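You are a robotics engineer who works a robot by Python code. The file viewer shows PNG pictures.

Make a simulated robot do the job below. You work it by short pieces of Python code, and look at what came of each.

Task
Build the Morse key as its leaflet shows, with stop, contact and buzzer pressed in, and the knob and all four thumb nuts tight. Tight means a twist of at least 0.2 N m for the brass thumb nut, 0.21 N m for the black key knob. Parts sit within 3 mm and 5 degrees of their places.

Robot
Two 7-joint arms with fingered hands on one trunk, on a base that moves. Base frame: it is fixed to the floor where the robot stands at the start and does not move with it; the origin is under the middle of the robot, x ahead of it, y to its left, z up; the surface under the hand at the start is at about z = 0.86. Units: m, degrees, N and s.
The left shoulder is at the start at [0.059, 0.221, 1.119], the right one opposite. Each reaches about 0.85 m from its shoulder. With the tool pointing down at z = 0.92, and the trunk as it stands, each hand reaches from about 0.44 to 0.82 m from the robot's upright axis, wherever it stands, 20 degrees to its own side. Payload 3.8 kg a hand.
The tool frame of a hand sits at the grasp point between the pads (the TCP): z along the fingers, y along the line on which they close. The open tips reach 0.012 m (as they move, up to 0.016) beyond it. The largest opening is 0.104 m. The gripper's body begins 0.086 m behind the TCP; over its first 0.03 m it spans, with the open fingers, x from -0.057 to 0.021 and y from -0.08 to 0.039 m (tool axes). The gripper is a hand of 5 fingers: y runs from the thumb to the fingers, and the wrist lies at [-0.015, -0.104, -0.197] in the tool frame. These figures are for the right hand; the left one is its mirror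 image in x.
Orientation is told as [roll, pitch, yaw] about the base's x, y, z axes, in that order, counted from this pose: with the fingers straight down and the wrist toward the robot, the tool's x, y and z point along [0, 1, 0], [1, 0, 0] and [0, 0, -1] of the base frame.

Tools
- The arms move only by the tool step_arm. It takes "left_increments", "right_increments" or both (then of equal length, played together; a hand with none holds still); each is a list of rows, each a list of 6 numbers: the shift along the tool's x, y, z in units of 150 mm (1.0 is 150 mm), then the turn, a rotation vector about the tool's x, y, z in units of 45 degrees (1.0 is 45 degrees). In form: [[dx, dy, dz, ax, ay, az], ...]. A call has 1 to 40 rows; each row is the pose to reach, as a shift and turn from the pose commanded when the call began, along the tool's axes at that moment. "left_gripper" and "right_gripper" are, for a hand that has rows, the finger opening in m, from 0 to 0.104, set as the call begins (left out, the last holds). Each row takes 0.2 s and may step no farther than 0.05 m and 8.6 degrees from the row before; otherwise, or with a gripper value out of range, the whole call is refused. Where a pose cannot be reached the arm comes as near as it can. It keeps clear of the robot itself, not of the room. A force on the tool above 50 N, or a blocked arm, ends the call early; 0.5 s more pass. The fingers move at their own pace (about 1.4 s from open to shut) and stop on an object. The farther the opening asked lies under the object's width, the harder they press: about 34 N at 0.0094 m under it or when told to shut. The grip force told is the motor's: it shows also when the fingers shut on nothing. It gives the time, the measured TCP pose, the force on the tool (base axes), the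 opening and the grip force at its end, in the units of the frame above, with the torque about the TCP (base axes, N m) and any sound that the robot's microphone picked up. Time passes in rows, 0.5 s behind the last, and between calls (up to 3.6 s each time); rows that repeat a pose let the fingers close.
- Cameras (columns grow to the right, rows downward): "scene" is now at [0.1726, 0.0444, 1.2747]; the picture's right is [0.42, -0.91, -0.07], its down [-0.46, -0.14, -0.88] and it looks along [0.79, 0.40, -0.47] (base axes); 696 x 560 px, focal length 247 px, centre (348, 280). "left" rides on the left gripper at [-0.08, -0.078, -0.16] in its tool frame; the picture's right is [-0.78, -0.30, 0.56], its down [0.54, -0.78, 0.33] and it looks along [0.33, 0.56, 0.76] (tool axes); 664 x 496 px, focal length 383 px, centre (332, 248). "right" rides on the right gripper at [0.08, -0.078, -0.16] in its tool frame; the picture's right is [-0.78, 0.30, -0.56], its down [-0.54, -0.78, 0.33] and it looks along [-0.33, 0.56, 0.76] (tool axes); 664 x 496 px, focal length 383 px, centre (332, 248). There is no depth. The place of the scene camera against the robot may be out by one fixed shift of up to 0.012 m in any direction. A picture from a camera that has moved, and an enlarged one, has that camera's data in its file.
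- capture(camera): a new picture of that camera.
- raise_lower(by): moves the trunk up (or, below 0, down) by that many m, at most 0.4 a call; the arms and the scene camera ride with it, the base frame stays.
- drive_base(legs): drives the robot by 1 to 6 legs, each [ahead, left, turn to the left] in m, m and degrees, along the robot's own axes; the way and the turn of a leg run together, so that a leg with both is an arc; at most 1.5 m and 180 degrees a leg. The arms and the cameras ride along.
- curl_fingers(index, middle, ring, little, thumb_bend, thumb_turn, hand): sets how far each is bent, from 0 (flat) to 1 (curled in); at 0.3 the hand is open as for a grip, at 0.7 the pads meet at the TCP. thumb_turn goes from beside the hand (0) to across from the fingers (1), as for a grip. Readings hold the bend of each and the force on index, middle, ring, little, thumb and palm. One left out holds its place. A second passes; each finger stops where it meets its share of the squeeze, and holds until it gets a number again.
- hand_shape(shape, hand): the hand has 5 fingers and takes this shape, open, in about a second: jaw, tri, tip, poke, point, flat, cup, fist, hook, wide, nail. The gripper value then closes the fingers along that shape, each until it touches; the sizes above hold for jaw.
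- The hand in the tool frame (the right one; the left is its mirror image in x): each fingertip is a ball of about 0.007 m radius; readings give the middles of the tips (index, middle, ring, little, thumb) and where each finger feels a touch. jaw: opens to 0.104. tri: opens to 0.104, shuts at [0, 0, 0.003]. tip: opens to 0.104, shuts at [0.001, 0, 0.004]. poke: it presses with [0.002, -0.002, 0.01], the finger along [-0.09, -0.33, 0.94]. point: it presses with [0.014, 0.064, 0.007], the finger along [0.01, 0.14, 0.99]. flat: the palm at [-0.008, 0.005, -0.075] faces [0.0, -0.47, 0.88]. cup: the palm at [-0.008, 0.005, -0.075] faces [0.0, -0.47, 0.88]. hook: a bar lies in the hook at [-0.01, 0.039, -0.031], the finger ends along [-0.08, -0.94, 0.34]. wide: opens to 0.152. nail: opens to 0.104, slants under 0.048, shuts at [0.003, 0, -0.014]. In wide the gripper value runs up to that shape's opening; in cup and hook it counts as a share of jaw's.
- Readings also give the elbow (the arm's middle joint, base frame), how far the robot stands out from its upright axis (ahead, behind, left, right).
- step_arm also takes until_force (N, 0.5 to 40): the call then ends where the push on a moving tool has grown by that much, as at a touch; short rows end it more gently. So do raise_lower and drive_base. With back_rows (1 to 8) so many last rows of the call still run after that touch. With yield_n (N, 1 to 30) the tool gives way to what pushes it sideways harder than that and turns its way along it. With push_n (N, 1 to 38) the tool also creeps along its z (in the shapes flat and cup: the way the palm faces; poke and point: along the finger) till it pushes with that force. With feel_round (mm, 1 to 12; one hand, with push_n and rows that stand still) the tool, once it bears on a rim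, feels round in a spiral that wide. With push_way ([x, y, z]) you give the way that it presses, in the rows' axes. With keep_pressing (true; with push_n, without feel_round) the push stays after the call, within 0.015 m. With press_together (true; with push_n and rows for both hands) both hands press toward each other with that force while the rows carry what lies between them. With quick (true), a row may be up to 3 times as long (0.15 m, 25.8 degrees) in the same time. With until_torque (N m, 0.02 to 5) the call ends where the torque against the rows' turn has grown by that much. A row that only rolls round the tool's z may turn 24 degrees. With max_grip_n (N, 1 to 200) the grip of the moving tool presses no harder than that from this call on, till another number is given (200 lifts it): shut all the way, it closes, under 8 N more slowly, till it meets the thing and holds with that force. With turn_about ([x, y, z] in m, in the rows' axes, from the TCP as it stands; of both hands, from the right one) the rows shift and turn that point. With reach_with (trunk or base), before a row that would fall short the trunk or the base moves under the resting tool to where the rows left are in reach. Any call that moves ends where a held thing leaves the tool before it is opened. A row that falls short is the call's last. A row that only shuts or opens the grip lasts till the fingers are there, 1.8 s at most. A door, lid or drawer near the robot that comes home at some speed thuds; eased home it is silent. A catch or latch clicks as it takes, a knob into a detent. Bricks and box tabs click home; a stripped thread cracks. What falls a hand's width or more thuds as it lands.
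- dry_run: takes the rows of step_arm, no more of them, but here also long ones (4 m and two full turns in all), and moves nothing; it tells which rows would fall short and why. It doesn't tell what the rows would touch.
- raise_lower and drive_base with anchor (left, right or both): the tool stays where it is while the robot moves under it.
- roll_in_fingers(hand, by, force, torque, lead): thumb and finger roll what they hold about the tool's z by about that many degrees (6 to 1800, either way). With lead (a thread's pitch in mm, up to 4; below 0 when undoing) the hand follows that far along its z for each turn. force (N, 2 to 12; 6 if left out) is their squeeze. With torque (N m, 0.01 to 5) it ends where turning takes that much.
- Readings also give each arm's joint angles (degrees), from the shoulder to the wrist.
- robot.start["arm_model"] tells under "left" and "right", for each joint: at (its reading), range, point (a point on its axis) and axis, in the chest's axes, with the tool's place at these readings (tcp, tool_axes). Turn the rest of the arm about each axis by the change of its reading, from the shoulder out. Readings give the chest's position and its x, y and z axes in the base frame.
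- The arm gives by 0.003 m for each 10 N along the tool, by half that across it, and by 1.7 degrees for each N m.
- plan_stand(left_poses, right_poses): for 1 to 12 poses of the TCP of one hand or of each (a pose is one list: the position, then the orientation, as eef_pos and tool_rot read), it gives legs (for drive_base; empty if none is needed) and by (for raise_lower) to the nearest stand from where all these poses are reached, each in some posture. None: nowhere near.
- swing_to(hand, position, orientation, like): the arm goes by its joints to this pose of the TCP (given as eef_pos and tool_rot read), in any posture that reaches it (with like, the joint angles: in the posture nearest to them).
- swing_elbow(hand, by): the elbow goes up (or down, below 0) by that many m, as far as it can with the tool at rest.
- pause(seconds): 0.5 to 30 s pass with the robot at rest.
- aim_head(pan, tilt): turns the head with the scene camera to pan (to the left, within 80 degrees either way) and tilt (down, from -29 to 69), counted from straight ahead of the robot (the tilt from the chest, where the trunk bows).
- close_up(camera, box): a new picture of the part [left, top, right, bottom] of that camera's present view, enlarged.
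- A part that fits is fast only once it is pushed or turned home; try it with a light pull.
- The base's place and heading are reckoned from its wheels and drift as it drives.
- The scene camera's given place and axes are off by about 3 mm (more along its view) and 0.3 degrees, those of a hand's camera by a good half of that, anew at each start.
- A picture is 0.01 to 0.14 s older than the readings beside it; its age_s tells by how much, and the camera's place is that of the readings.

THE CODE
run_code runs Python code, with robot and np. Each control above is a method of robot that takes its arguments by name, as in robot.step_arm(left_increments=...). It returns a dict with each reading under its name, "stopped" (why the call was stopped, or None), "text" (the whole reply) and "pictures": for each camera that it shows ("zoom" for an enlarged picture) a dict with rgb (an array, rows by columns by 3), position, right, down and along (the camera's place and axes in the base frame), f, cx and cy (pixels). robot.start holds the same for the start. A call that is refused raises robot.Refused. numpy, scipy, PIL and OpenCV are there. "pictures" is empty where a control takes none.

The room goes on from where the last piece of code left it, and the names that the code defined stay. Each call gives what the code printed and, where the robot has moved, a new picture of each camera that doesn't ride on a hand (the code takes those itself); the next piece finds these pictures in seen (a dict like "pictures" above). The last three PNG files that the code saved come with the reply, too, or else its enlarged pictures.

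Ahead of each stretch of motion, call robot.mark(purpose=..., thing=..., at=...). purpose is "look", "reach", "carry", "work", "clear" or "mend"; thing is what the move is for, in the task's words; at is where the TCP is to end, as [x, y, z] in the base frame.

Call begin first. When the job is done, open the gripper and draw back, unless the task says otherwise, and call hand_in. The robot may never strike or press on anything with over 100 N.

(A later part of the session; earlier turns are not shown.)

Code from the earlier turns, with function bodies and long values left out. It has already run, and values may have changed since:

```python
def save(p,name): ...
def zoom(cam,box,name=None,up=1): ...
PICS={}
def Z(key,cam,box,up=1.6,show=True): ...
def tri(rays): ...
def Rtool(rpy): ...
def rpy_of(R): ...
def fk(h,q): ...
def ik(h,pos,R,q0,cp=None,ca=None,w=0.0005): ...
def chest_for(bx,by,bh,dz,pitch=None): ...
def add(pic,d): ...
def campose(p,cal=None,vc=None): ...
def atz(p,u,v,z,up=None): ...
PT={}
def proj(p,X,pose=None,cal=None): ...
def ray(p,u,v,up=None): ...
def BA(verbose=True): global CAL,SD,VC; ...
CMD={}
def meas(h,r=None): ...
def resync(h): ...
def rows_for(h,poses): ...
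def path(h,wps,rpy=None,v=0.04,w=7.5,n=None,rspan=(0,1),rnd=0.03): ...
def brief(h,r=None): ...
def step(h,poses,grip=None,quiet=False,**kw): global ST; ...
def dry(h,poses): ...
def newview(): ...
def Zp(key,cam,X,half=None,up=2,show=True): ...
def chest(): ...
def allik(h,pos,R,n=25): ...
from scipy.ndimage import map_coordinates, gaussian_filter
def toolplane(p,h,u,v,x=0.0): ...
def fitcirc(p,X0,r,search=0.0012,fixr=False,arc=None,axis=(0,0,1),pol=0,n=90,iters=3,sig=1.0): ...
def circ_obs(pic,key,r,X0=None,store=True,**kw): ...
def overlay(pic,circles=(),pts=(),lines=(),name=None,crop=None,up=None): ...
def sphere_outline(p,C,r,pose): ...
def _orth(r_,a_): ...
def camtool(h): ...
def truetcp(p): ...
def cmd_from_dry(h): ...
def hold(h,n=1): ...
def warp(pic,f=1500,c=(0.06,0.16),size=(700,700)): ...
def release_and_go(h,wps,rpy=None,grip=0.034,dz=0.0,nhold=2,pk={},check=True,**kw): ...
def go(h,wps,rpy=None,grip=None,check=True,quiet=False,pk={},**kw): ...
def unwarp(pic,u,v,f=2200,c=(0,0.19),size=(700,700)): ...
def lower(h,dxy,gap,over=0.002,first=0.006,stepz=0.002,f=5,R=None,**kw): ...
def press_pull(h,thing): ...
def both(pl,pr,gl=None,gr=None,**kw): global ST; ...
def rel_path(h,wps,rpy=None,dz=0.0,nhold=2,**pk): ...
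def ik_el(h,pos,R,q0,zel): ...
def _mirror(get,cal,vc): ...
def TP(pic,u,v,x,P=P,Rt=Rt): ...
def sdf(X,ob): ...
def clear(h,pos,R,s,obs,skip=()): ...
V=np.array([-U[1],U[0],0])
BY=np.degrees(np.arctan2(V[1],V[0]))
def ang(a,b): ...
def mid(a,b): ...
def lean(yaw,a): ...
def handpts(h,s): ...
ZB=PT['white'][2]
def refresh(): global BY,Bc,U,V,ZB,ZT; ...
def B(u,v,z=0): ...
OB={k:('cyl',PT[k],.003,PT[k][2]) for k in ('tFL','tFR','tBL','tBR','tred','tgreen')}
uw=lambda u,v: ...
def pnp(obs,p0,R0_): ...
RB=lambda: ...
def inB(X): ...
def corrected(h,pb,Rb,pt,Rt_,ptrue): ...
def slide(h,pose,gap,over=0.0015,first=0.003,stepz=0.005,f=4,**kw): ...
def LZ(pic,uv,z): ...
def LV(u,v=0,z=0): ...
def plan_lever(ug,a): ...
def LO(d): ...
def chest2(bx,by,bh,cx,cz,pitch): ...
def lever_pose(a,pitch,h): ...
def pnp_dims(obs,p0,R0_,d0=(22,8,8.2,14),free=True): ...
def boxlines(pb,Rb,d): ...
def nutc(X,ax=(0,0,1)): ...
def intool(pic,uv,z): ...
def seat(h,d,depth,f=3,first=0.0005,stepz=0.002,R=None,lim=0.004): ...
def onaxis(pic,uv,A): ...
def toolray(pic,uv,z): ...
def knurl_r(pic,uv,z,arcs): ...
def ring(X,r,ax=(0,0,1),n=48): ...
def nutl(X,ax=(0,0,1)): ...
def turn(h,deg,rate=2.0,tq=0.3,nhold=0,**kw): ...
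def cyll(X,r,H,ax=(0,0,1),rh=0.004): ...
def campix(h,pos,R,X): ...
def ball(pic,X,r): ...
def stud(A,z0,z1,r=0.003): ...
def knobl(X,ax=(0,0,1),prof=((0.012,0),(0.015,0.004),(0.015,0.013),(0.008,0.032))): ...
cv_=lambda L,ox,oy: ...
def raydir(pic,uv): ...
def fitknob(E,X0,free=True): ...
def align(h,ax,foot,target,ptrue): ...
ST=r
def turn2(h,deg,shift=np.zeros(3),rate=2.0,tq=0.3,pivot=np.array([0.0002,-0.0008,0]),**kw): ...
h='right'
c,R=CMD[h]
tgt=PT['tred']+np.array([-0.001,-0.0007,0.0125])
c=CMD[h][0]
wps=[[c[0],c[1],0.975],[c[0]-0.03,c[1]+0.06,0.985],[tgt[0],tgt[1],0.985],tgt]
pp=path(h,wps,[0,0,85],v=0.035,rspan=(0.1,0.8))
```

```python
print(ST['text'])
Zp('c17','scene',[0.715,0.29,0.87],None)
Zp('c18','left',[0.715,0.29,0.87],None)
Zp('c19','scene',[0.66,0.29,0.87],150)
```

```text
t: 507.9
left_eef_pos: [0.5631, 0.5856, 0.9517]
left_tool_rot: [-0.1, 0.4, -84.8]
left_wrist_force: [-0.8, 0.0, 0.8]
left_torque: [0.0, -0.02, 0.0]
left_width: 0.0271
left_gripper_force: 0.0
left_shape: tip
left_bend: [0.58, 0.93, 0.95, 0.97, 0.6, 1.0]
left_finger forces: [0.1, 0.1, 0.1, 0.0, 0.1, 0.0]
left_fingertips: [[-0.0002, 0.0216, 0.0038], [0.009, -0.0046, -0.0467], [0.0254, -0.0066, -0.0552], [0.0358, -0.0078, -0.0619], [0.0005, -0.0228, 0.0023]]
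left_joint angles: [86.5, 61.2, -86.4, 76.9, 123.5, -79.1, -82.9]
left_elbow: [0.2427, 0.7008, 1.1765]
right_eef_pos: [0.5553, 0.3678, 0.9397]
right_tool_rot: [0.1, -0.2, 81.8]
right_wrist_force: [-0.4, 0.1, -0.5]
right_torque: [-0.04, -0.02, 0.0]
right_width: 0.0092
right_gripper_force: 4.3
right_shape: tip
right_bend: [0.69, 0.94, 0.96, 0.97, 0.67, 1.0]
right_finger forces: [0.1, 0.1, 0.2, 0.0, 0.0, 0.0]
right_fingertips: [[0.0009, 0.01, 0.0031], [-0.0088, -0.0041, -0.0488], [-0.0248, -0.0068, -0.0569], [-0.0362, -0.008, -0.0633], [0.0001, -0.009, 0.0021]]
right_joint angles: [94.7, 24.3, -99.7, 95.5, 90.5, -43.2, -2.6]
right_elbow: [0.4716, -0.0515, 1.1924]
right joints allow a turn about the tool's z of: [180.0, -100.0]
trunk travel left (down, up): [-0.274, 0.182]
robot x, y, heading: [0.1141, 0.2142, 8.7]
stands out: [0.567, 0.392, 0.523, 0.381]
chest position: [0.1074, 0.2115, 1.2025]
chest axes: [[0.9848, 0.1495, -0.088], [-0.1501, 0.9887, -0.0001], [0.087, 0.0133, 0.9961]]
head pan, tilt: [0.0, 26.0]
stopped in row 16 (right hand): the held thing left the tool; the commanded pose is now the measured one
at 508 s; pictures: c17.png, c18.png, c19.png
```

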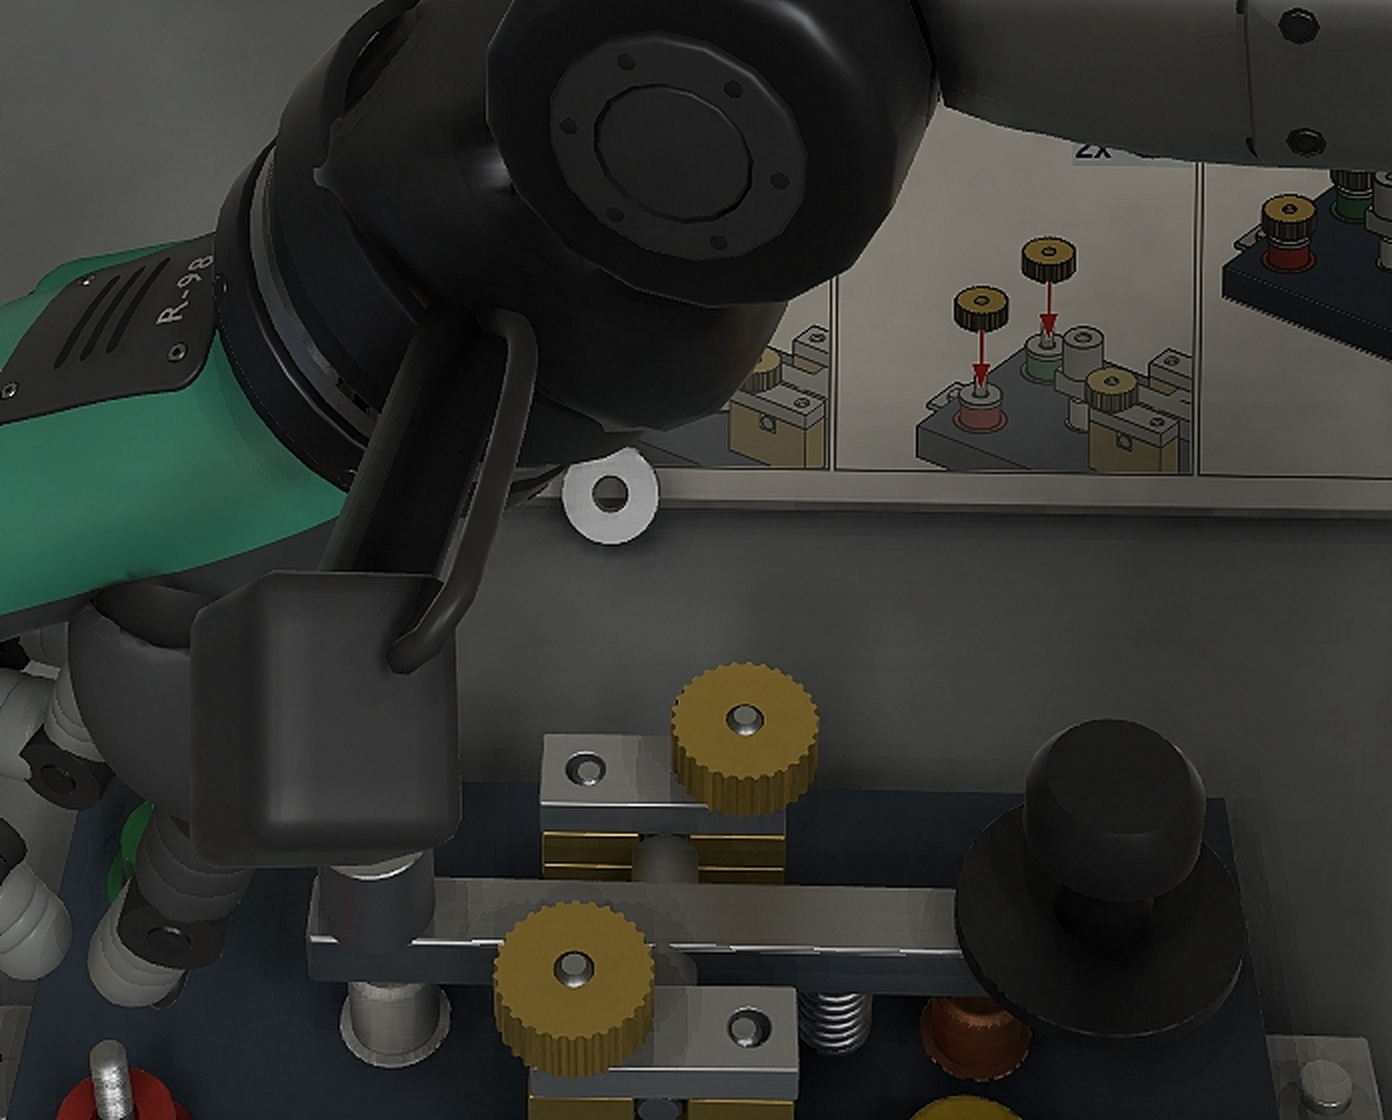

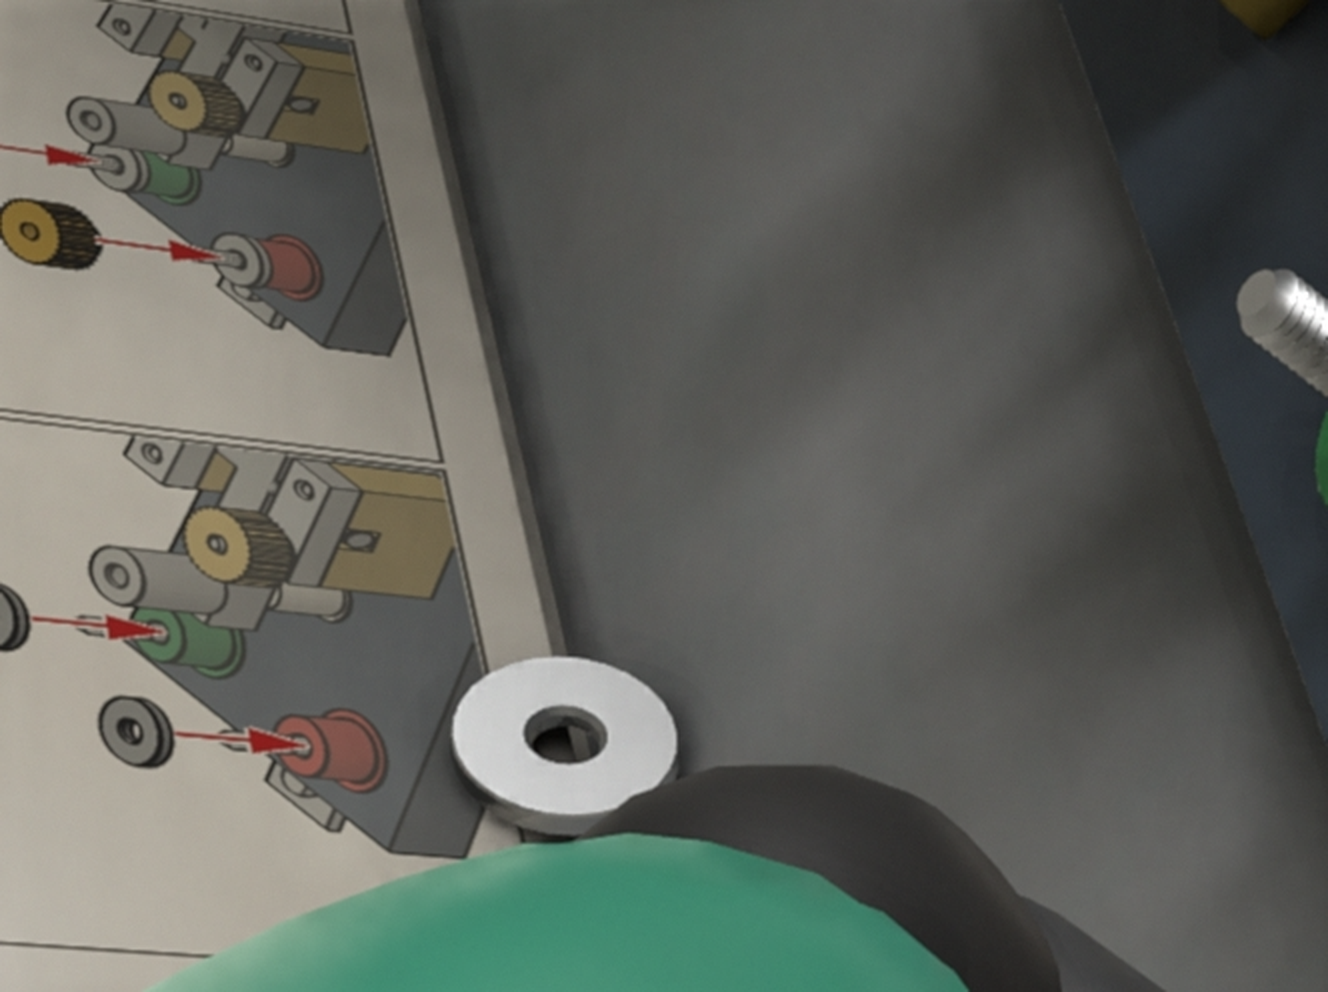

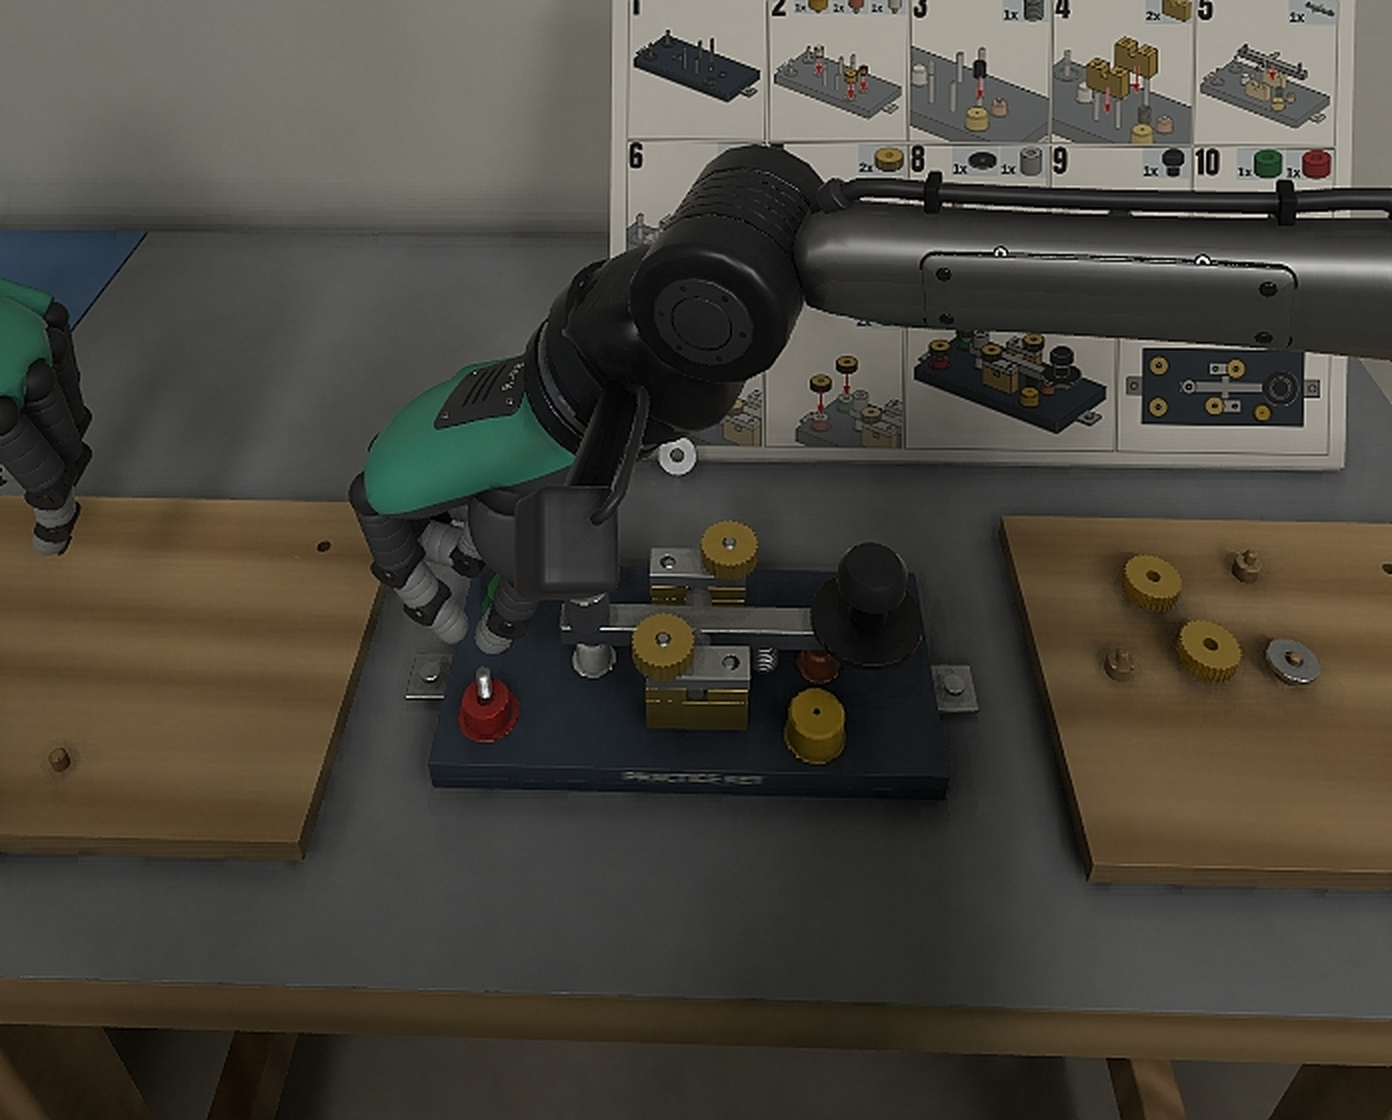

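```python
from scipy.optimize import least_squares
def edgepts(p,X,ax,r,search=0.0008,n=72,arc=None,pol=0):
    if '_g' not in p: p['_g']=gaussian_filter(np.sqrt(p['rgb'].astype(float)),(1,1,0))
    G=p['_g']; ax=np.array(ax,float); ax/=np.linalg.norm(ax)
    e1=np.array([1,0,0.])-ax*ax[0]; e1/=np.linalg.norm(e1); e2=np.cross(ax,e1)
    th=np.radians(np.linspace(0,360,n,endpoint=False) if arc is None else np.concatenate([np.linspace(a,b,max(3,int(n*(b-a)/360))) for a,b in arc]))
    D=np.outer(np.cos(th),e1)+np.outer(np.sin(th),e2); s=np.linspace(-search,search,41)
    uv=proj(p,X+D[:,None,:]*(r+s)[None,:,None])
    Vv=np.stack([map_coordinates(G[...,c],[uv[...,1]-0.5,uv[...,0]-0.5],order=1,mode='nearest') for c in range(3)],-1)
    g=np.gradient(Vv,axis=1); m=np.linalg.norm(g,axis=-1) if pol==0 else np.maximum(-pol*g.sum(-1),0)
    j=m[:,1:-1].argmax(1)+1; return uv[np.arange(len(th)),j]
def fitpose(obs,X0,ax0,fixz=None):
    """obs: list of (pic, pixel points (1x), radius): circles in the part's top plane"""
    rays=[]
    for pic,uv,r in obs:
        rr=[ray(PICS[pic],u*PICS[pic]['up'],v*PICS[pic]['up']) for u,v in uv]; rays.append((np.array([a for a,b in rr]),np.array([b for a,b in rr]),r))
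    ax0=np.array(ax0,float)/np.linalg.norm(ax0); e1=np.cross(ax0,[0,1,0]); e1/=np.linalg.norm(e1); e2=np.cross(ax0,e1)
    def un(x): a=ax0+e1*x[3]+e2*x[4]; return X0+x[:3]/1000,a/np.linalg.norm(a)
    def f(x):
        X,a=un(x); out=[]
        for o,d,r in rays:
            t=((X-o)@a)/(d@a); out.append((np.linalg.norm(o+d*t[:,None]-X,axis=1)-r)*1000)
        return np.concatenate(out)
    s=least_squares(f,np.zeros(5),loss='cauchy',f_scale=0.08); return (*un(s.x),np.median(np.abs(s.fun)))
print(OB['weight'],OB['lever'])
# hand-picked rim points of the top face
rim={'c10':[(650,370),(590,395),(568,470),(575,530),(605,583),(672,605),(735,578),(762,500),(748,430),(710,387)],
     'c11':[(650,371),(600,399),(579,470),(586,520),(604,556),(700,608),(745,582),(771,505),(760,440),(740,412)],
     'c12':[(655,311),(585,345),(545,410),(532,490),(540,560),(570,625),(750,716),(815,675),(850,610),(860,530),(843,445),(805,378)]}
hole={'c10':(665,488),'c11':(676,487),'c12':(701,510)}
for k in rim:
    P_,Rt_=truetcp(PICS[k]); X,a,m=fitpose([(k,np.array(rim[k])/2,0.0108)],P_+Rt_@[0,0,0.002],[0,0,1])
    print(k,np.round(Rt_.T@(X-P_)*1000,2),np.round(np.degrees(Rt_.T@a),1),m,'hole at z2.3',np.round(intool(k,hole[k],0.0023)[1]*1000,2))
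```

```text
('cyl', array([0.5904, 0.329 , 0.9186]), 0.01, np.float64(0.9269331929807705)) ('box', array([0.5976, 0.2673, 0.8782]), np.float64(-82.97676730148791), 0.0745, 0.0065, np.float64(0.9072166072542888))
c10 [-0.12 -1.03  1.5 ] [ -0.4  -0.8 -57.3] 0.05165891753934355 hole at z2.3 [-0.59 -1.07  2.3 ]
c11 [-0.95 -0.83  0.59] [ -2.4   1.2 -57.2] 0.03268305567210878 hole at z2.3 [-1.66 -0.12  2.3 ]
c12 [-1.21 -1.29  0.27] [ -2.9   0.7 -57.2] 0.02525798805380012 hole at z2.3 [-2.26 -0.28  2.3 ]
at 508 s; pictures: none, as the robot has not moved
```

```python
o1,d1_=ray(PICS['c17'],611,494); o2,d2_=ray(PICS['c18'],566,735)
Xw,err=tri([(o1,d1_),(o2,d2_)])[:2]; print(Xw,err,inB(Xw))
rs=np.array([(611,545),(640,534),(657,510),(659,485),(648,460),(575,465),(562,492),(568,520),(585,538)])/2
rl=np.array([(565,657),(620,668),(660,697),(677,740),(660,778),(610,808),(560,814),(505,803),(466,772),(454,735),(470,695),(515,667)])/2
Xw2,aw,m=fitpose([('c17',rs,0.011),('c18',rl,0.011)],Xw,[-0.7,-0.1,0.7]); print(Xw2,aw,m,inB(Xw2),'tilt',np.degrees(np.arccos(aw[2])),'az',np.degrees(np.arctan2(aw[1],aw[0])),BY)
# leaflet points seen by both cameras
for nm,a,b in [('div',(833,470),(442,464)),('div2',(1196,475),(352,37)),('redarrow',(980,388),(222,255)),('nut',(981,300),(30,231))]:
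    X,e=tri([ray(PICS['c17'],*a),ray(PICS['c18'],*b)])[:2]; print(nm,np.round(X,4),np.round(inB(X),1),e)
print('leafBL',inB(PT['leafBL']),'board corners',[np.round(inB(PT[k]),1) for k in ('cFL','cBL','cBR','ltBR','rtBL')])
overlay('c17',lines=cyll(Xw2,0.011,0.003,aw,0.0035),crop=(450,350,800,650))
overlay('c18',lines=cyll(Xw2,0.011,0.003,aw,0.0035))
```

```text
[0.7315 0.3111 0.8701] [np.float64(2.8224158845385646e-05), np.float64(2.8224158845173596e-05)] [-14.22 138.09  -7.63]
[0.7315 0.3113 0.8702] [-0.7047 -0.0297  0.7089] 0.07371441414022115 [-14.42 138.07  -7.46] tilt 44.852672518869916 az -177.58770782138984 7.007445937770366
div [0.7443 0.2632 0.8719] [ 34.9 144.9  -5.7] [np.float64(0.00012503275958516082), np.float64(0.00012503275958498952)]
div2 [0.7546 0.1835 0.8719] [115.3 145.4  -5.8] [np.float64(2.2125131854957328e-05), np.float64(2.2125131854872004e-05)]
redarrow [0.7575 0.2323 0.8885] [ 67.2 154.2  10.8] [np.float64(0.0001693014728541414), np.float64(0.00016930147285398)]
nut [0.7673 0.2336 0.9051] [ 67.1 164.2  27.4] [np.float64(1.61562040627588e-05), np.float64(1.615620406290452e-05)]
leafBL [-54.05 141.31 -12.19] board corners [array([-113.5,  -52.5,   -0.1]), array([-113.6,   53. ,   -0.2]), array([107.9,  52.6,  -0.1]), array([-159.8,   94.9,   -3.8]), array([160.6,  94.3,  -3.8])]
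at 508 s; pictures: c17_o.png, c18_o.png
```

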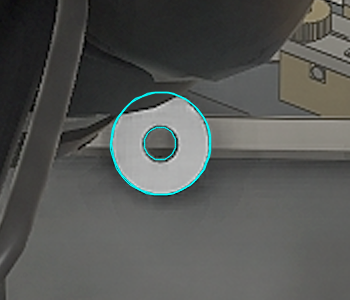

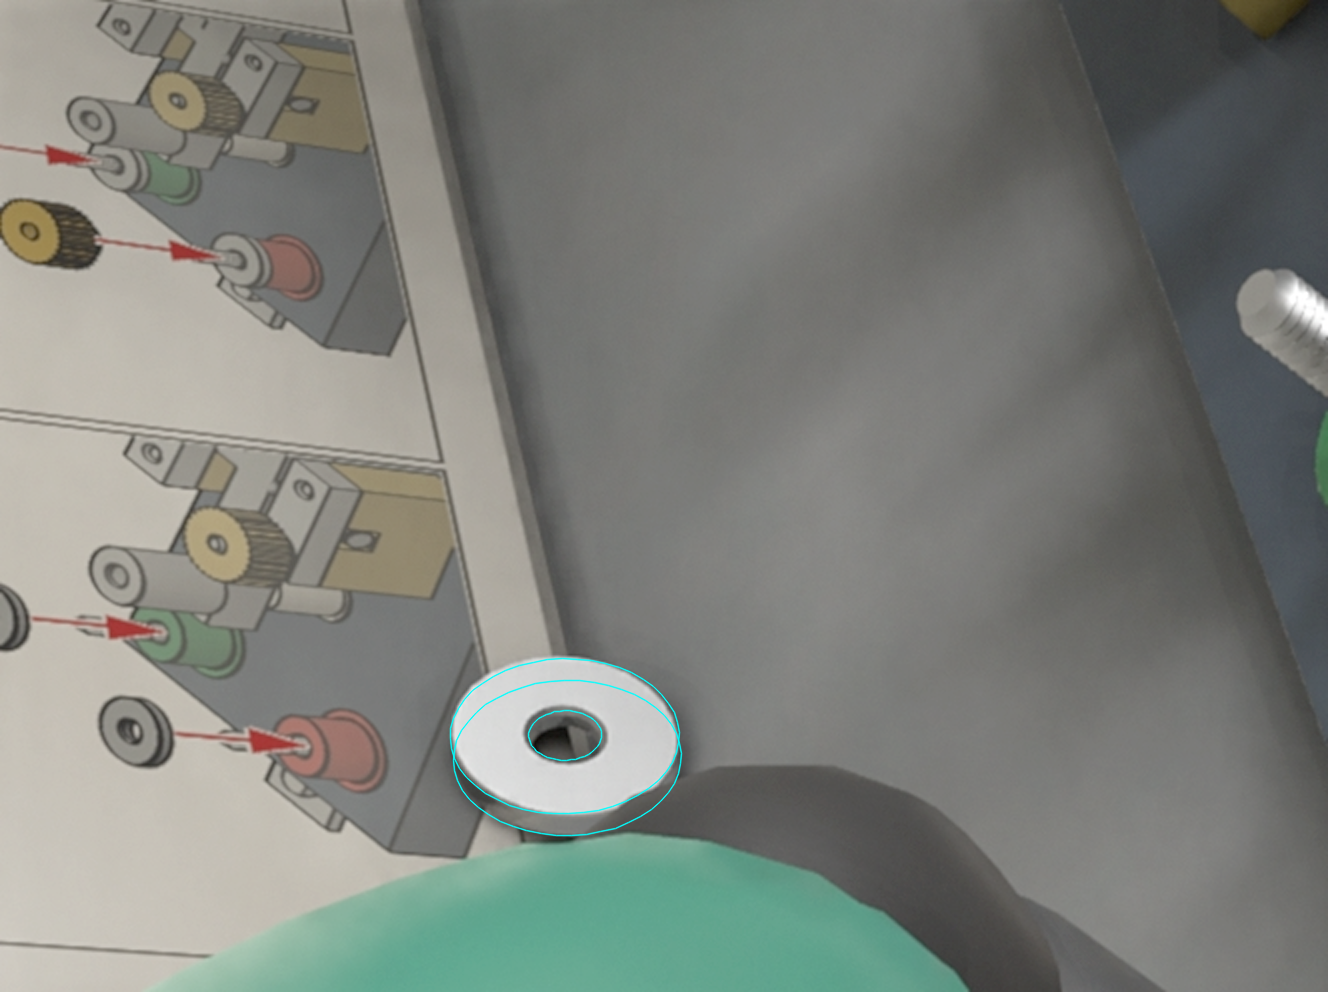

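```python
print(CMD['right'][0],rpy_of(CMD['right'][1]),cmd_from_dry('right'))
LN=-0.866*V+np.array([0,0,0.5]); LP=B(35,145,-5.75)
def leafd(h,pos,R,s):
    H=handpts(h,s); X=np.array(pos)+H[:,:3]@R.T; d=(X-LP)@LN-H[:,3]; return round(d.min()*1000,1),int(d.argmin())
OB['board']=('box',B(-2.8,0,0),BY-90,0.1108,0.0528,ZB)
hov=B(-14.4,95,87)
pp=path(h,[[CMD[h][0][0]+0.005,CMD[h][0][1],0.98],hov+[-0.03,0.015,0.015],hov],[0,0,BY],v=0.035,rspan=(0.15,1))
print(len(pp),min(clear(h,p,R_,0.012,OB) for p,R_ in pp[1:]),min(leafd(h,p,R_,0.012) for p,R_ in pp),leafd(h,hov,Rtool([0,0,BY]),0.06),clear(h,hov,Rtool([0,0,BY]),0.06,OB))
more=[(B(-14.4,118,22),Rtool([0,0,BY])),(B(-14.4,100,-5),Rtool([0,0,BY])),(B(-14.4,100,-18),Rtool([0,0,BY]))]
print(robot.dry_run(right_increments=rows_for(h,pp+more))['text'][:300])
for p,R_ in more[:2]: print(clear(h,p,R_,0.0316,OB),leafd(h,p,R_,0.0316))
```

```text
[0.5553 0.3678 0.9397] [ 0.1 -0.2 81.8] [0.5551 0.3678 0.9403]
17 (np.float64(28.1), 'tred') (np.float64(68.0), 105) (np.float64(26.5), 105) (np.float64(29.9), 'nutB')
every row is in reach
right fingertips at the last pose, as now bent (base frame): [[0.702, 0.309, 0.857], [0.691, 0.297, 0.909], [0.69, 0.281, 0.917], [0.69, 0.27, 0.923], [0.685, 0.306, 0.858]]
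(np.float64(28.3), 'board') (np.float64(-1.4), 105)
(np.float64(-0.2), 'board') (np.float64(0.7), 105)
at 508 s; pictures: scene
```

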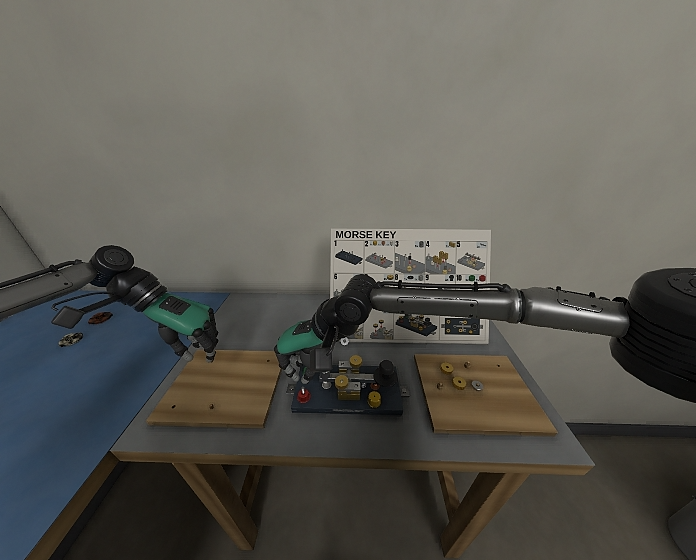

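```python
robot.mark(purpose='mend',thing='washer that fell by the leaflet',at=list(map(float,B(-14.4,110,30))))
r=step(h,pp,quiet=True)
if not r['stopped']:
    ST=robot.hand_shape(shape='nail',hand='right'); brief(h)
    off=np.array([0.001,0.0007,-0.001])
    r=go(h,[B(-14.4,108,30)-off],grip=0.040,pk=dict(v=0.012))
    Zp('c20','right',Xw2,120); Zp('c21','left',Xw2+[-0.02,0,0.02],90); Zp('c22','scene',Xw2+[-0.02,0,0.02],None)
```

```text
right t 512.6 pos [0.6889, 0.3059, 0.9649] rot [-0.1, 0.1, 7.3] F [-0.2, 0.5, 0.6] T [-0.03, -0.01, 0.0] w 0.0945 g 0.0 ff [0.1, 0.0, 0.0, 0.0, 0.0, 0.0] stop: None
   index [0.0003, 0.0483, 0.0052] thumb [-0.0005, -0.0571, 0.0023] q [102.8, 18.5, -105.8, 86.1, 61.3, -66.2, 79.0]
right t 514.6 pos [0.6995, 0.3084, 0.9108] rot [-0.1, 0.1, 7.3] F [0.0, -0.2, -1.0] T [0.01, -0.02, -0.02] w 0.0413 g 0.1 ff [0.1, 0.0, 0.0, 0.0, 0.1, 0.0] stop: None
   index [0.0009, 0.0263, -0.0152] thumb [0.0016, -0.0279, -0.0156] q [97.9, 16.0, -108.9, 80.8, 57.5, -61.1, 80.4]
   | right joints allow a turn about the tool's z of: [70.0, -100.0]
at 515 s; pictures: scene, c20.png, c21.png, c22.png
```

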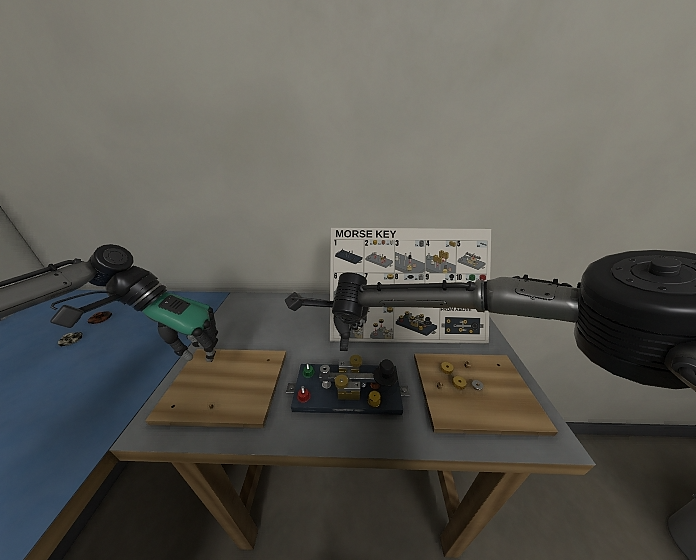

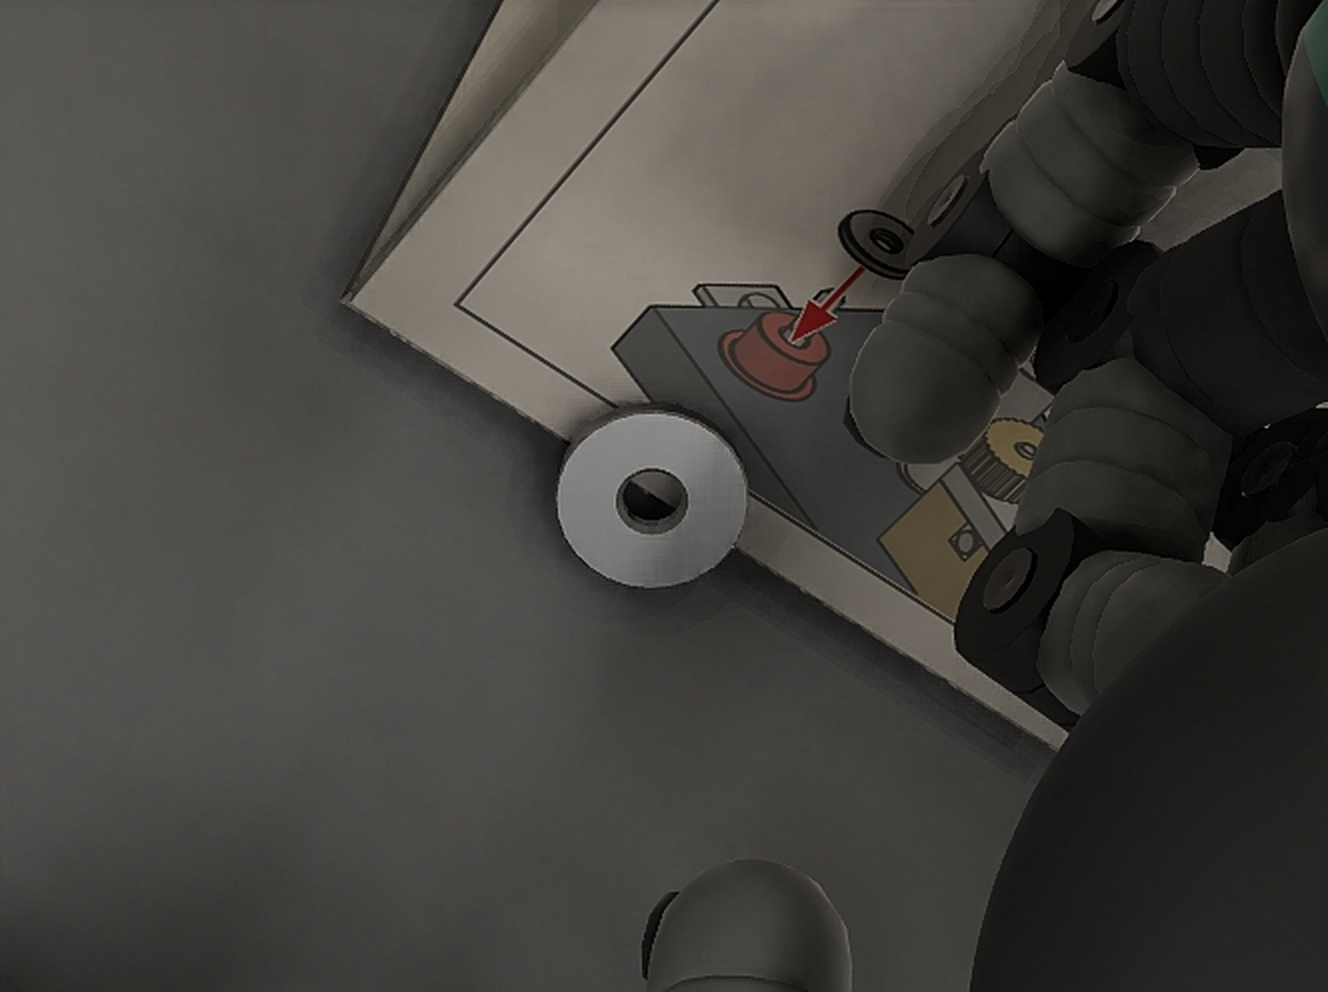

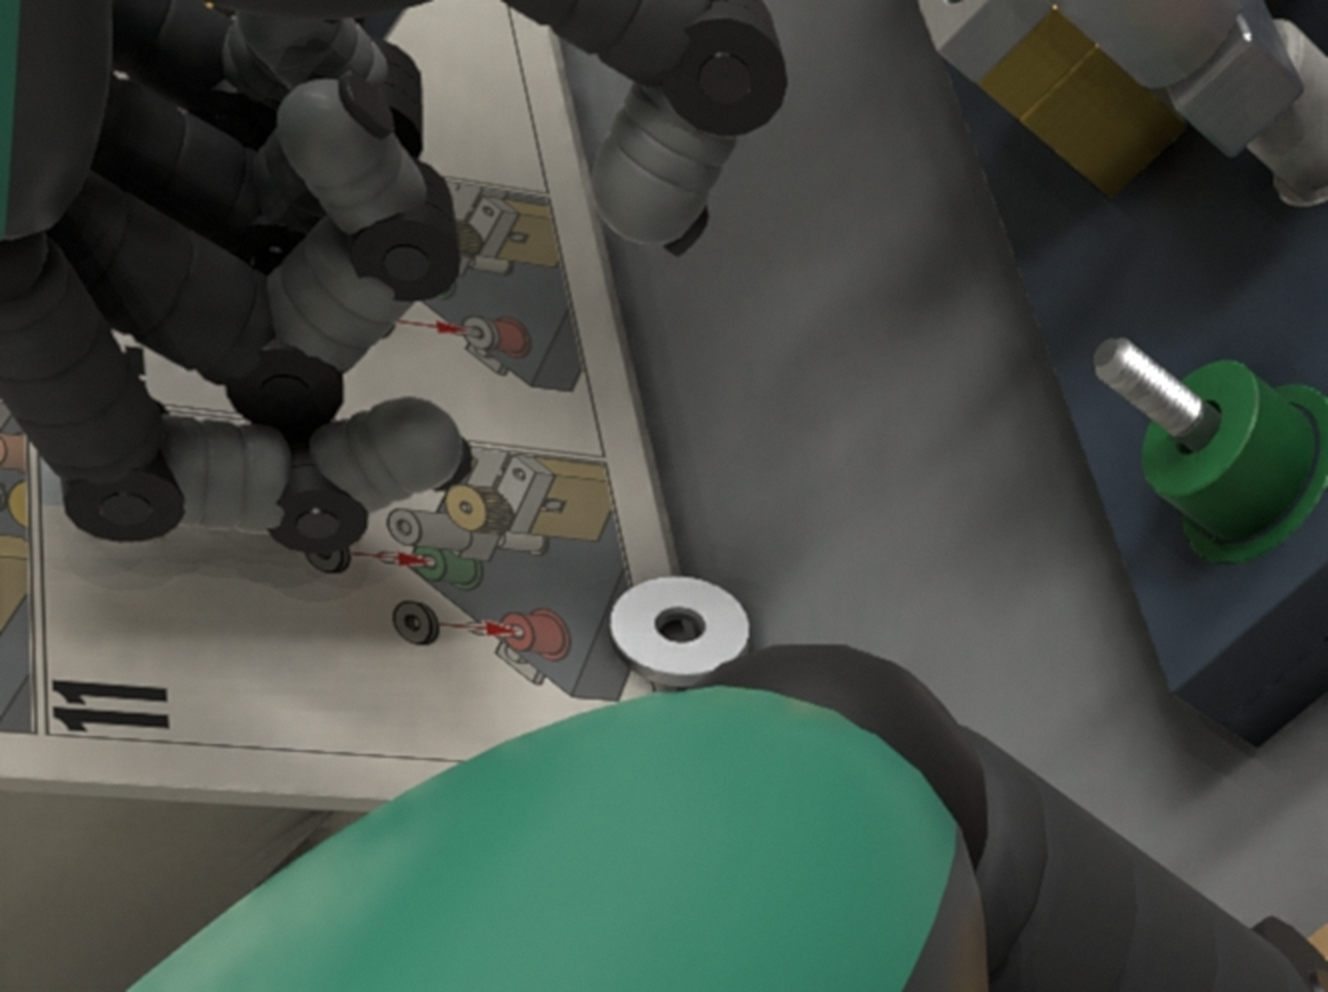

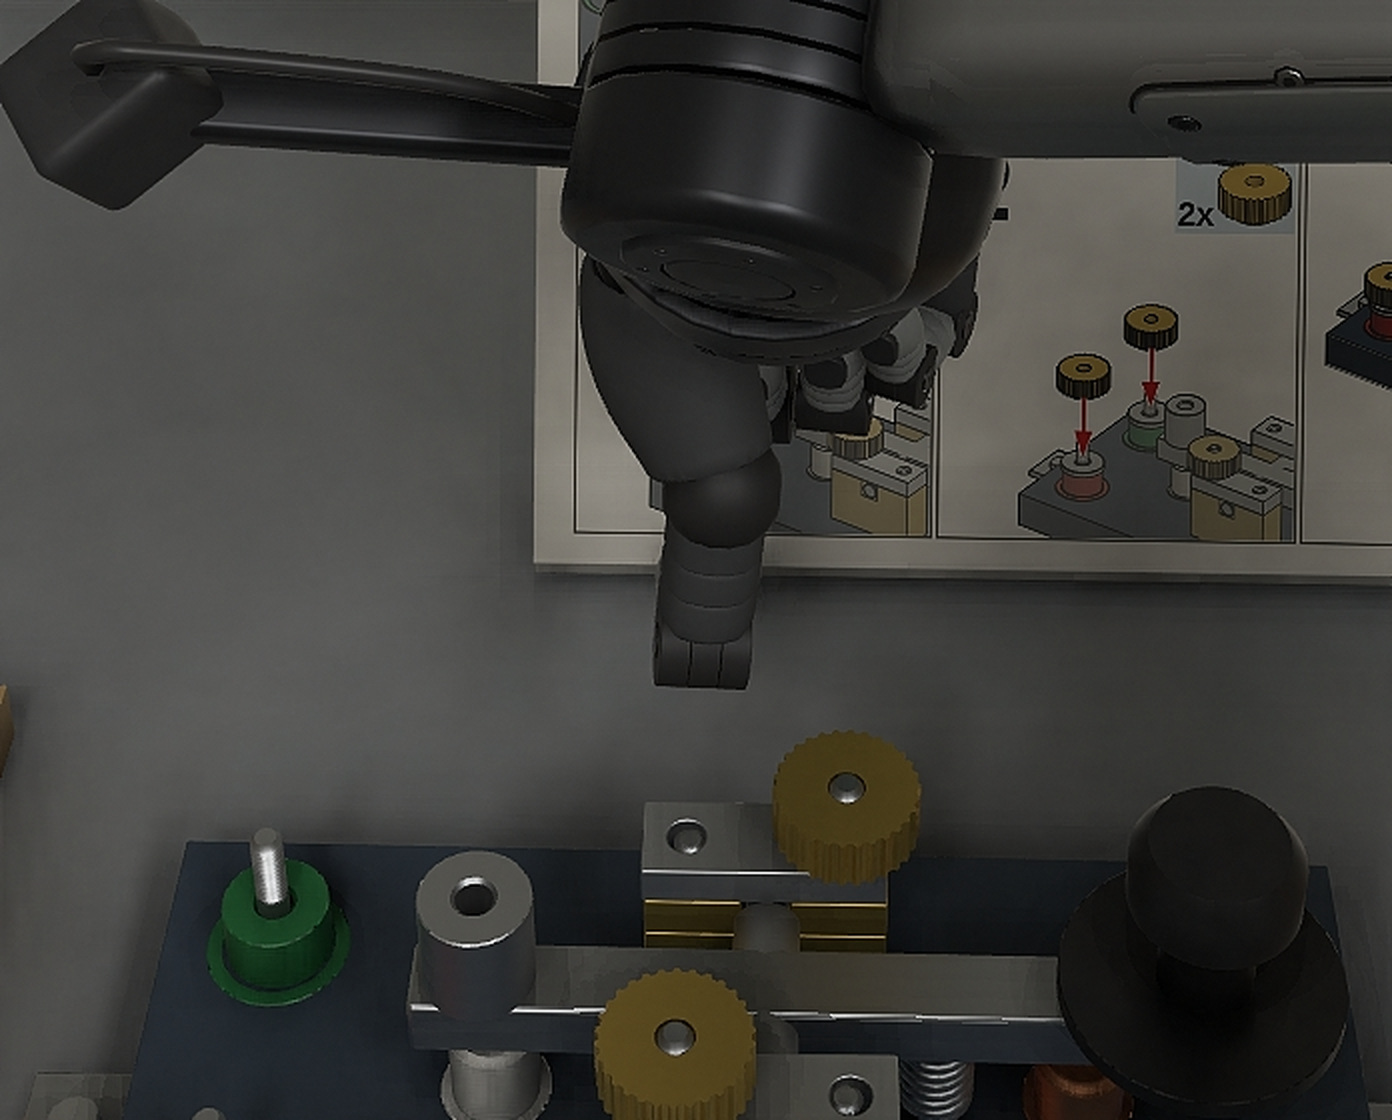

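```python
uvw=(652,499)
P_,Rt_=truetcp(PICS['c20']); print('tcp',inB(P_))
def onx(pic,uv,x,P_,Rt_):
    o,d=ray(PICS[pic],*uv); ot=Rt_.T@(o-P_); dt=Rt_.T@d; t=(x-ot[0])/dt[0]; return (ot+dt*t)*1000
print('washer by right cam', np.round(inB(tri([ray(PICS['c20'],*uvw),ray(PICS['c21'],680,624),ray(PICS['c17'],611,494)])[0]),1), tri([ray(PICS['c20'],*uvw),ray(PICS['c21'],680,624),ray(PICS['c17'],611,494)])[1])
for nm,uv,x in [('iball',(412,448),0.001),('iDIP',(318,522),0.0085),('iPIP',(126,508),0.008),('inail',(468,450),0.005),('tball',(652,192),0.0016),('tIP',(724,77),0.0095),('tnail',(674,252),0.006),('mDIP',(405,258),-0.003),('mPIP',(285,395),-0.003)]:
    print(nm,np.round(onx('c21',uv,x,P_,Rt_),1))
for nm,a,b in [('iDIP',(948,200),(318,522)),('iPIP',(1106,8),(126,508)),('iball',(925,385),(412,448)),('inail',(856,436),(468,452)),('tball',(750,955),(652,192)),('tnail',(672,893),(674,252)),('mDIP',(1010,578),(405,258))]:
    X,e=tri([ray(PICS['c20'],*a),ray(PICS['c21'],*b)])[:2]; print(nm,np.round(Rt_.T@(X-P_)*1000,1),np.round(e[0]*1000,2))
print(ST['right_fingertips'],ST['right_bend'])
```

```text
tcp [-14.03 107.37  31.21]
washer by right cam [-14.8 137.6  -7.5] [np.float64(0.000872662806512863), np.float64(0.0003695944306552293), np.float64(0.0005991503208904111)]
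iball [  1.   27.1 -14.2]
iDIP [  8.5  41.6 -20.3]
iPIP [  8.   55.2 -41.4]
inail [  5.   20.4 -10. ]
tball [  1.6 -28.7 -15.5]
tIP [  9.5 -51.7 -23.5]
tnail [  6.  -25.   -9.4]
mDIP [ -3.    3.3 -32. ]
mPIP [ -3.   32.4 -31. ]
iDIP [  9.2  40.8 -20.5] 0.45
iPIP [ 11.7  51.7 -42.2] 1.35
iball [  2.4  25.9 -14.8] 0.38
inail [ 4.8 20.5 -9.5] 0.32
tball [  2.5 -29.1 -16. ] 0.07
tnail [  7.7 -25.8 -10.3] 0.1
mDIP [  0.3   1.4 -33.5] 0.23
[[0.0009, 0.0263, -0.0152], [-0.0087, -0.0032, -0.0478], [-0.0248, -0.0069, -0.0546], [-0.036, -0.0088, -0.0622], [0.0016, -0.0279, -0.0156]] [0.64, 0.93, 0.95, 0.96, 0.42, 1.0]
at 515 s; pictures: none, as the robot has not moved
```

```python
ST=robot.curl_fingers(hand='right',index=0.53,thumb_bend=0.68); brief(h); print(ST['right_bend'],ST['right_fingertips'])
Zp('c23','right',Xw2,120); Zp('c24','left',Xw2+[-0.02,0,0.02],90)
```

```text
right t 515.9 pos [0.6998, 0.3086, 0.9106] rot [-0.1, 0.1, 7.4] F [-0.2, 0.1, -0.7] T [-0.02, 0.0, 0.0] w 0.0164 g 0.0 ff [0.0, 0.0, 0.0, 0.1, 0.0, 0.0] stop: None
   index [0.0053, 0.0203, -0.0102] thumb [0.0032, -0.0108, -0.0118] q [97.9, 16.0, -108.9, 80.7, 57.5, -61.1, 80.3]
   | left_mean force: [-0.13, -0.03, -0.21]
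   | right_mean force: [-0.13, 0.09, 0.0]
[0.7, 0.93, 0.95, 0.96, 0.55, 1.0] [[0.0053, 0.0203, -0.0102], [-0.0087, -0.0032, -0.0478], [-0.0248, -0.0069, -0.0546], [-0.036, -0.0088, -0.0622], [0.0032, -0.0108, -0.0118]]
at 516 s; pictures: scene, c23.png, c24.png
```

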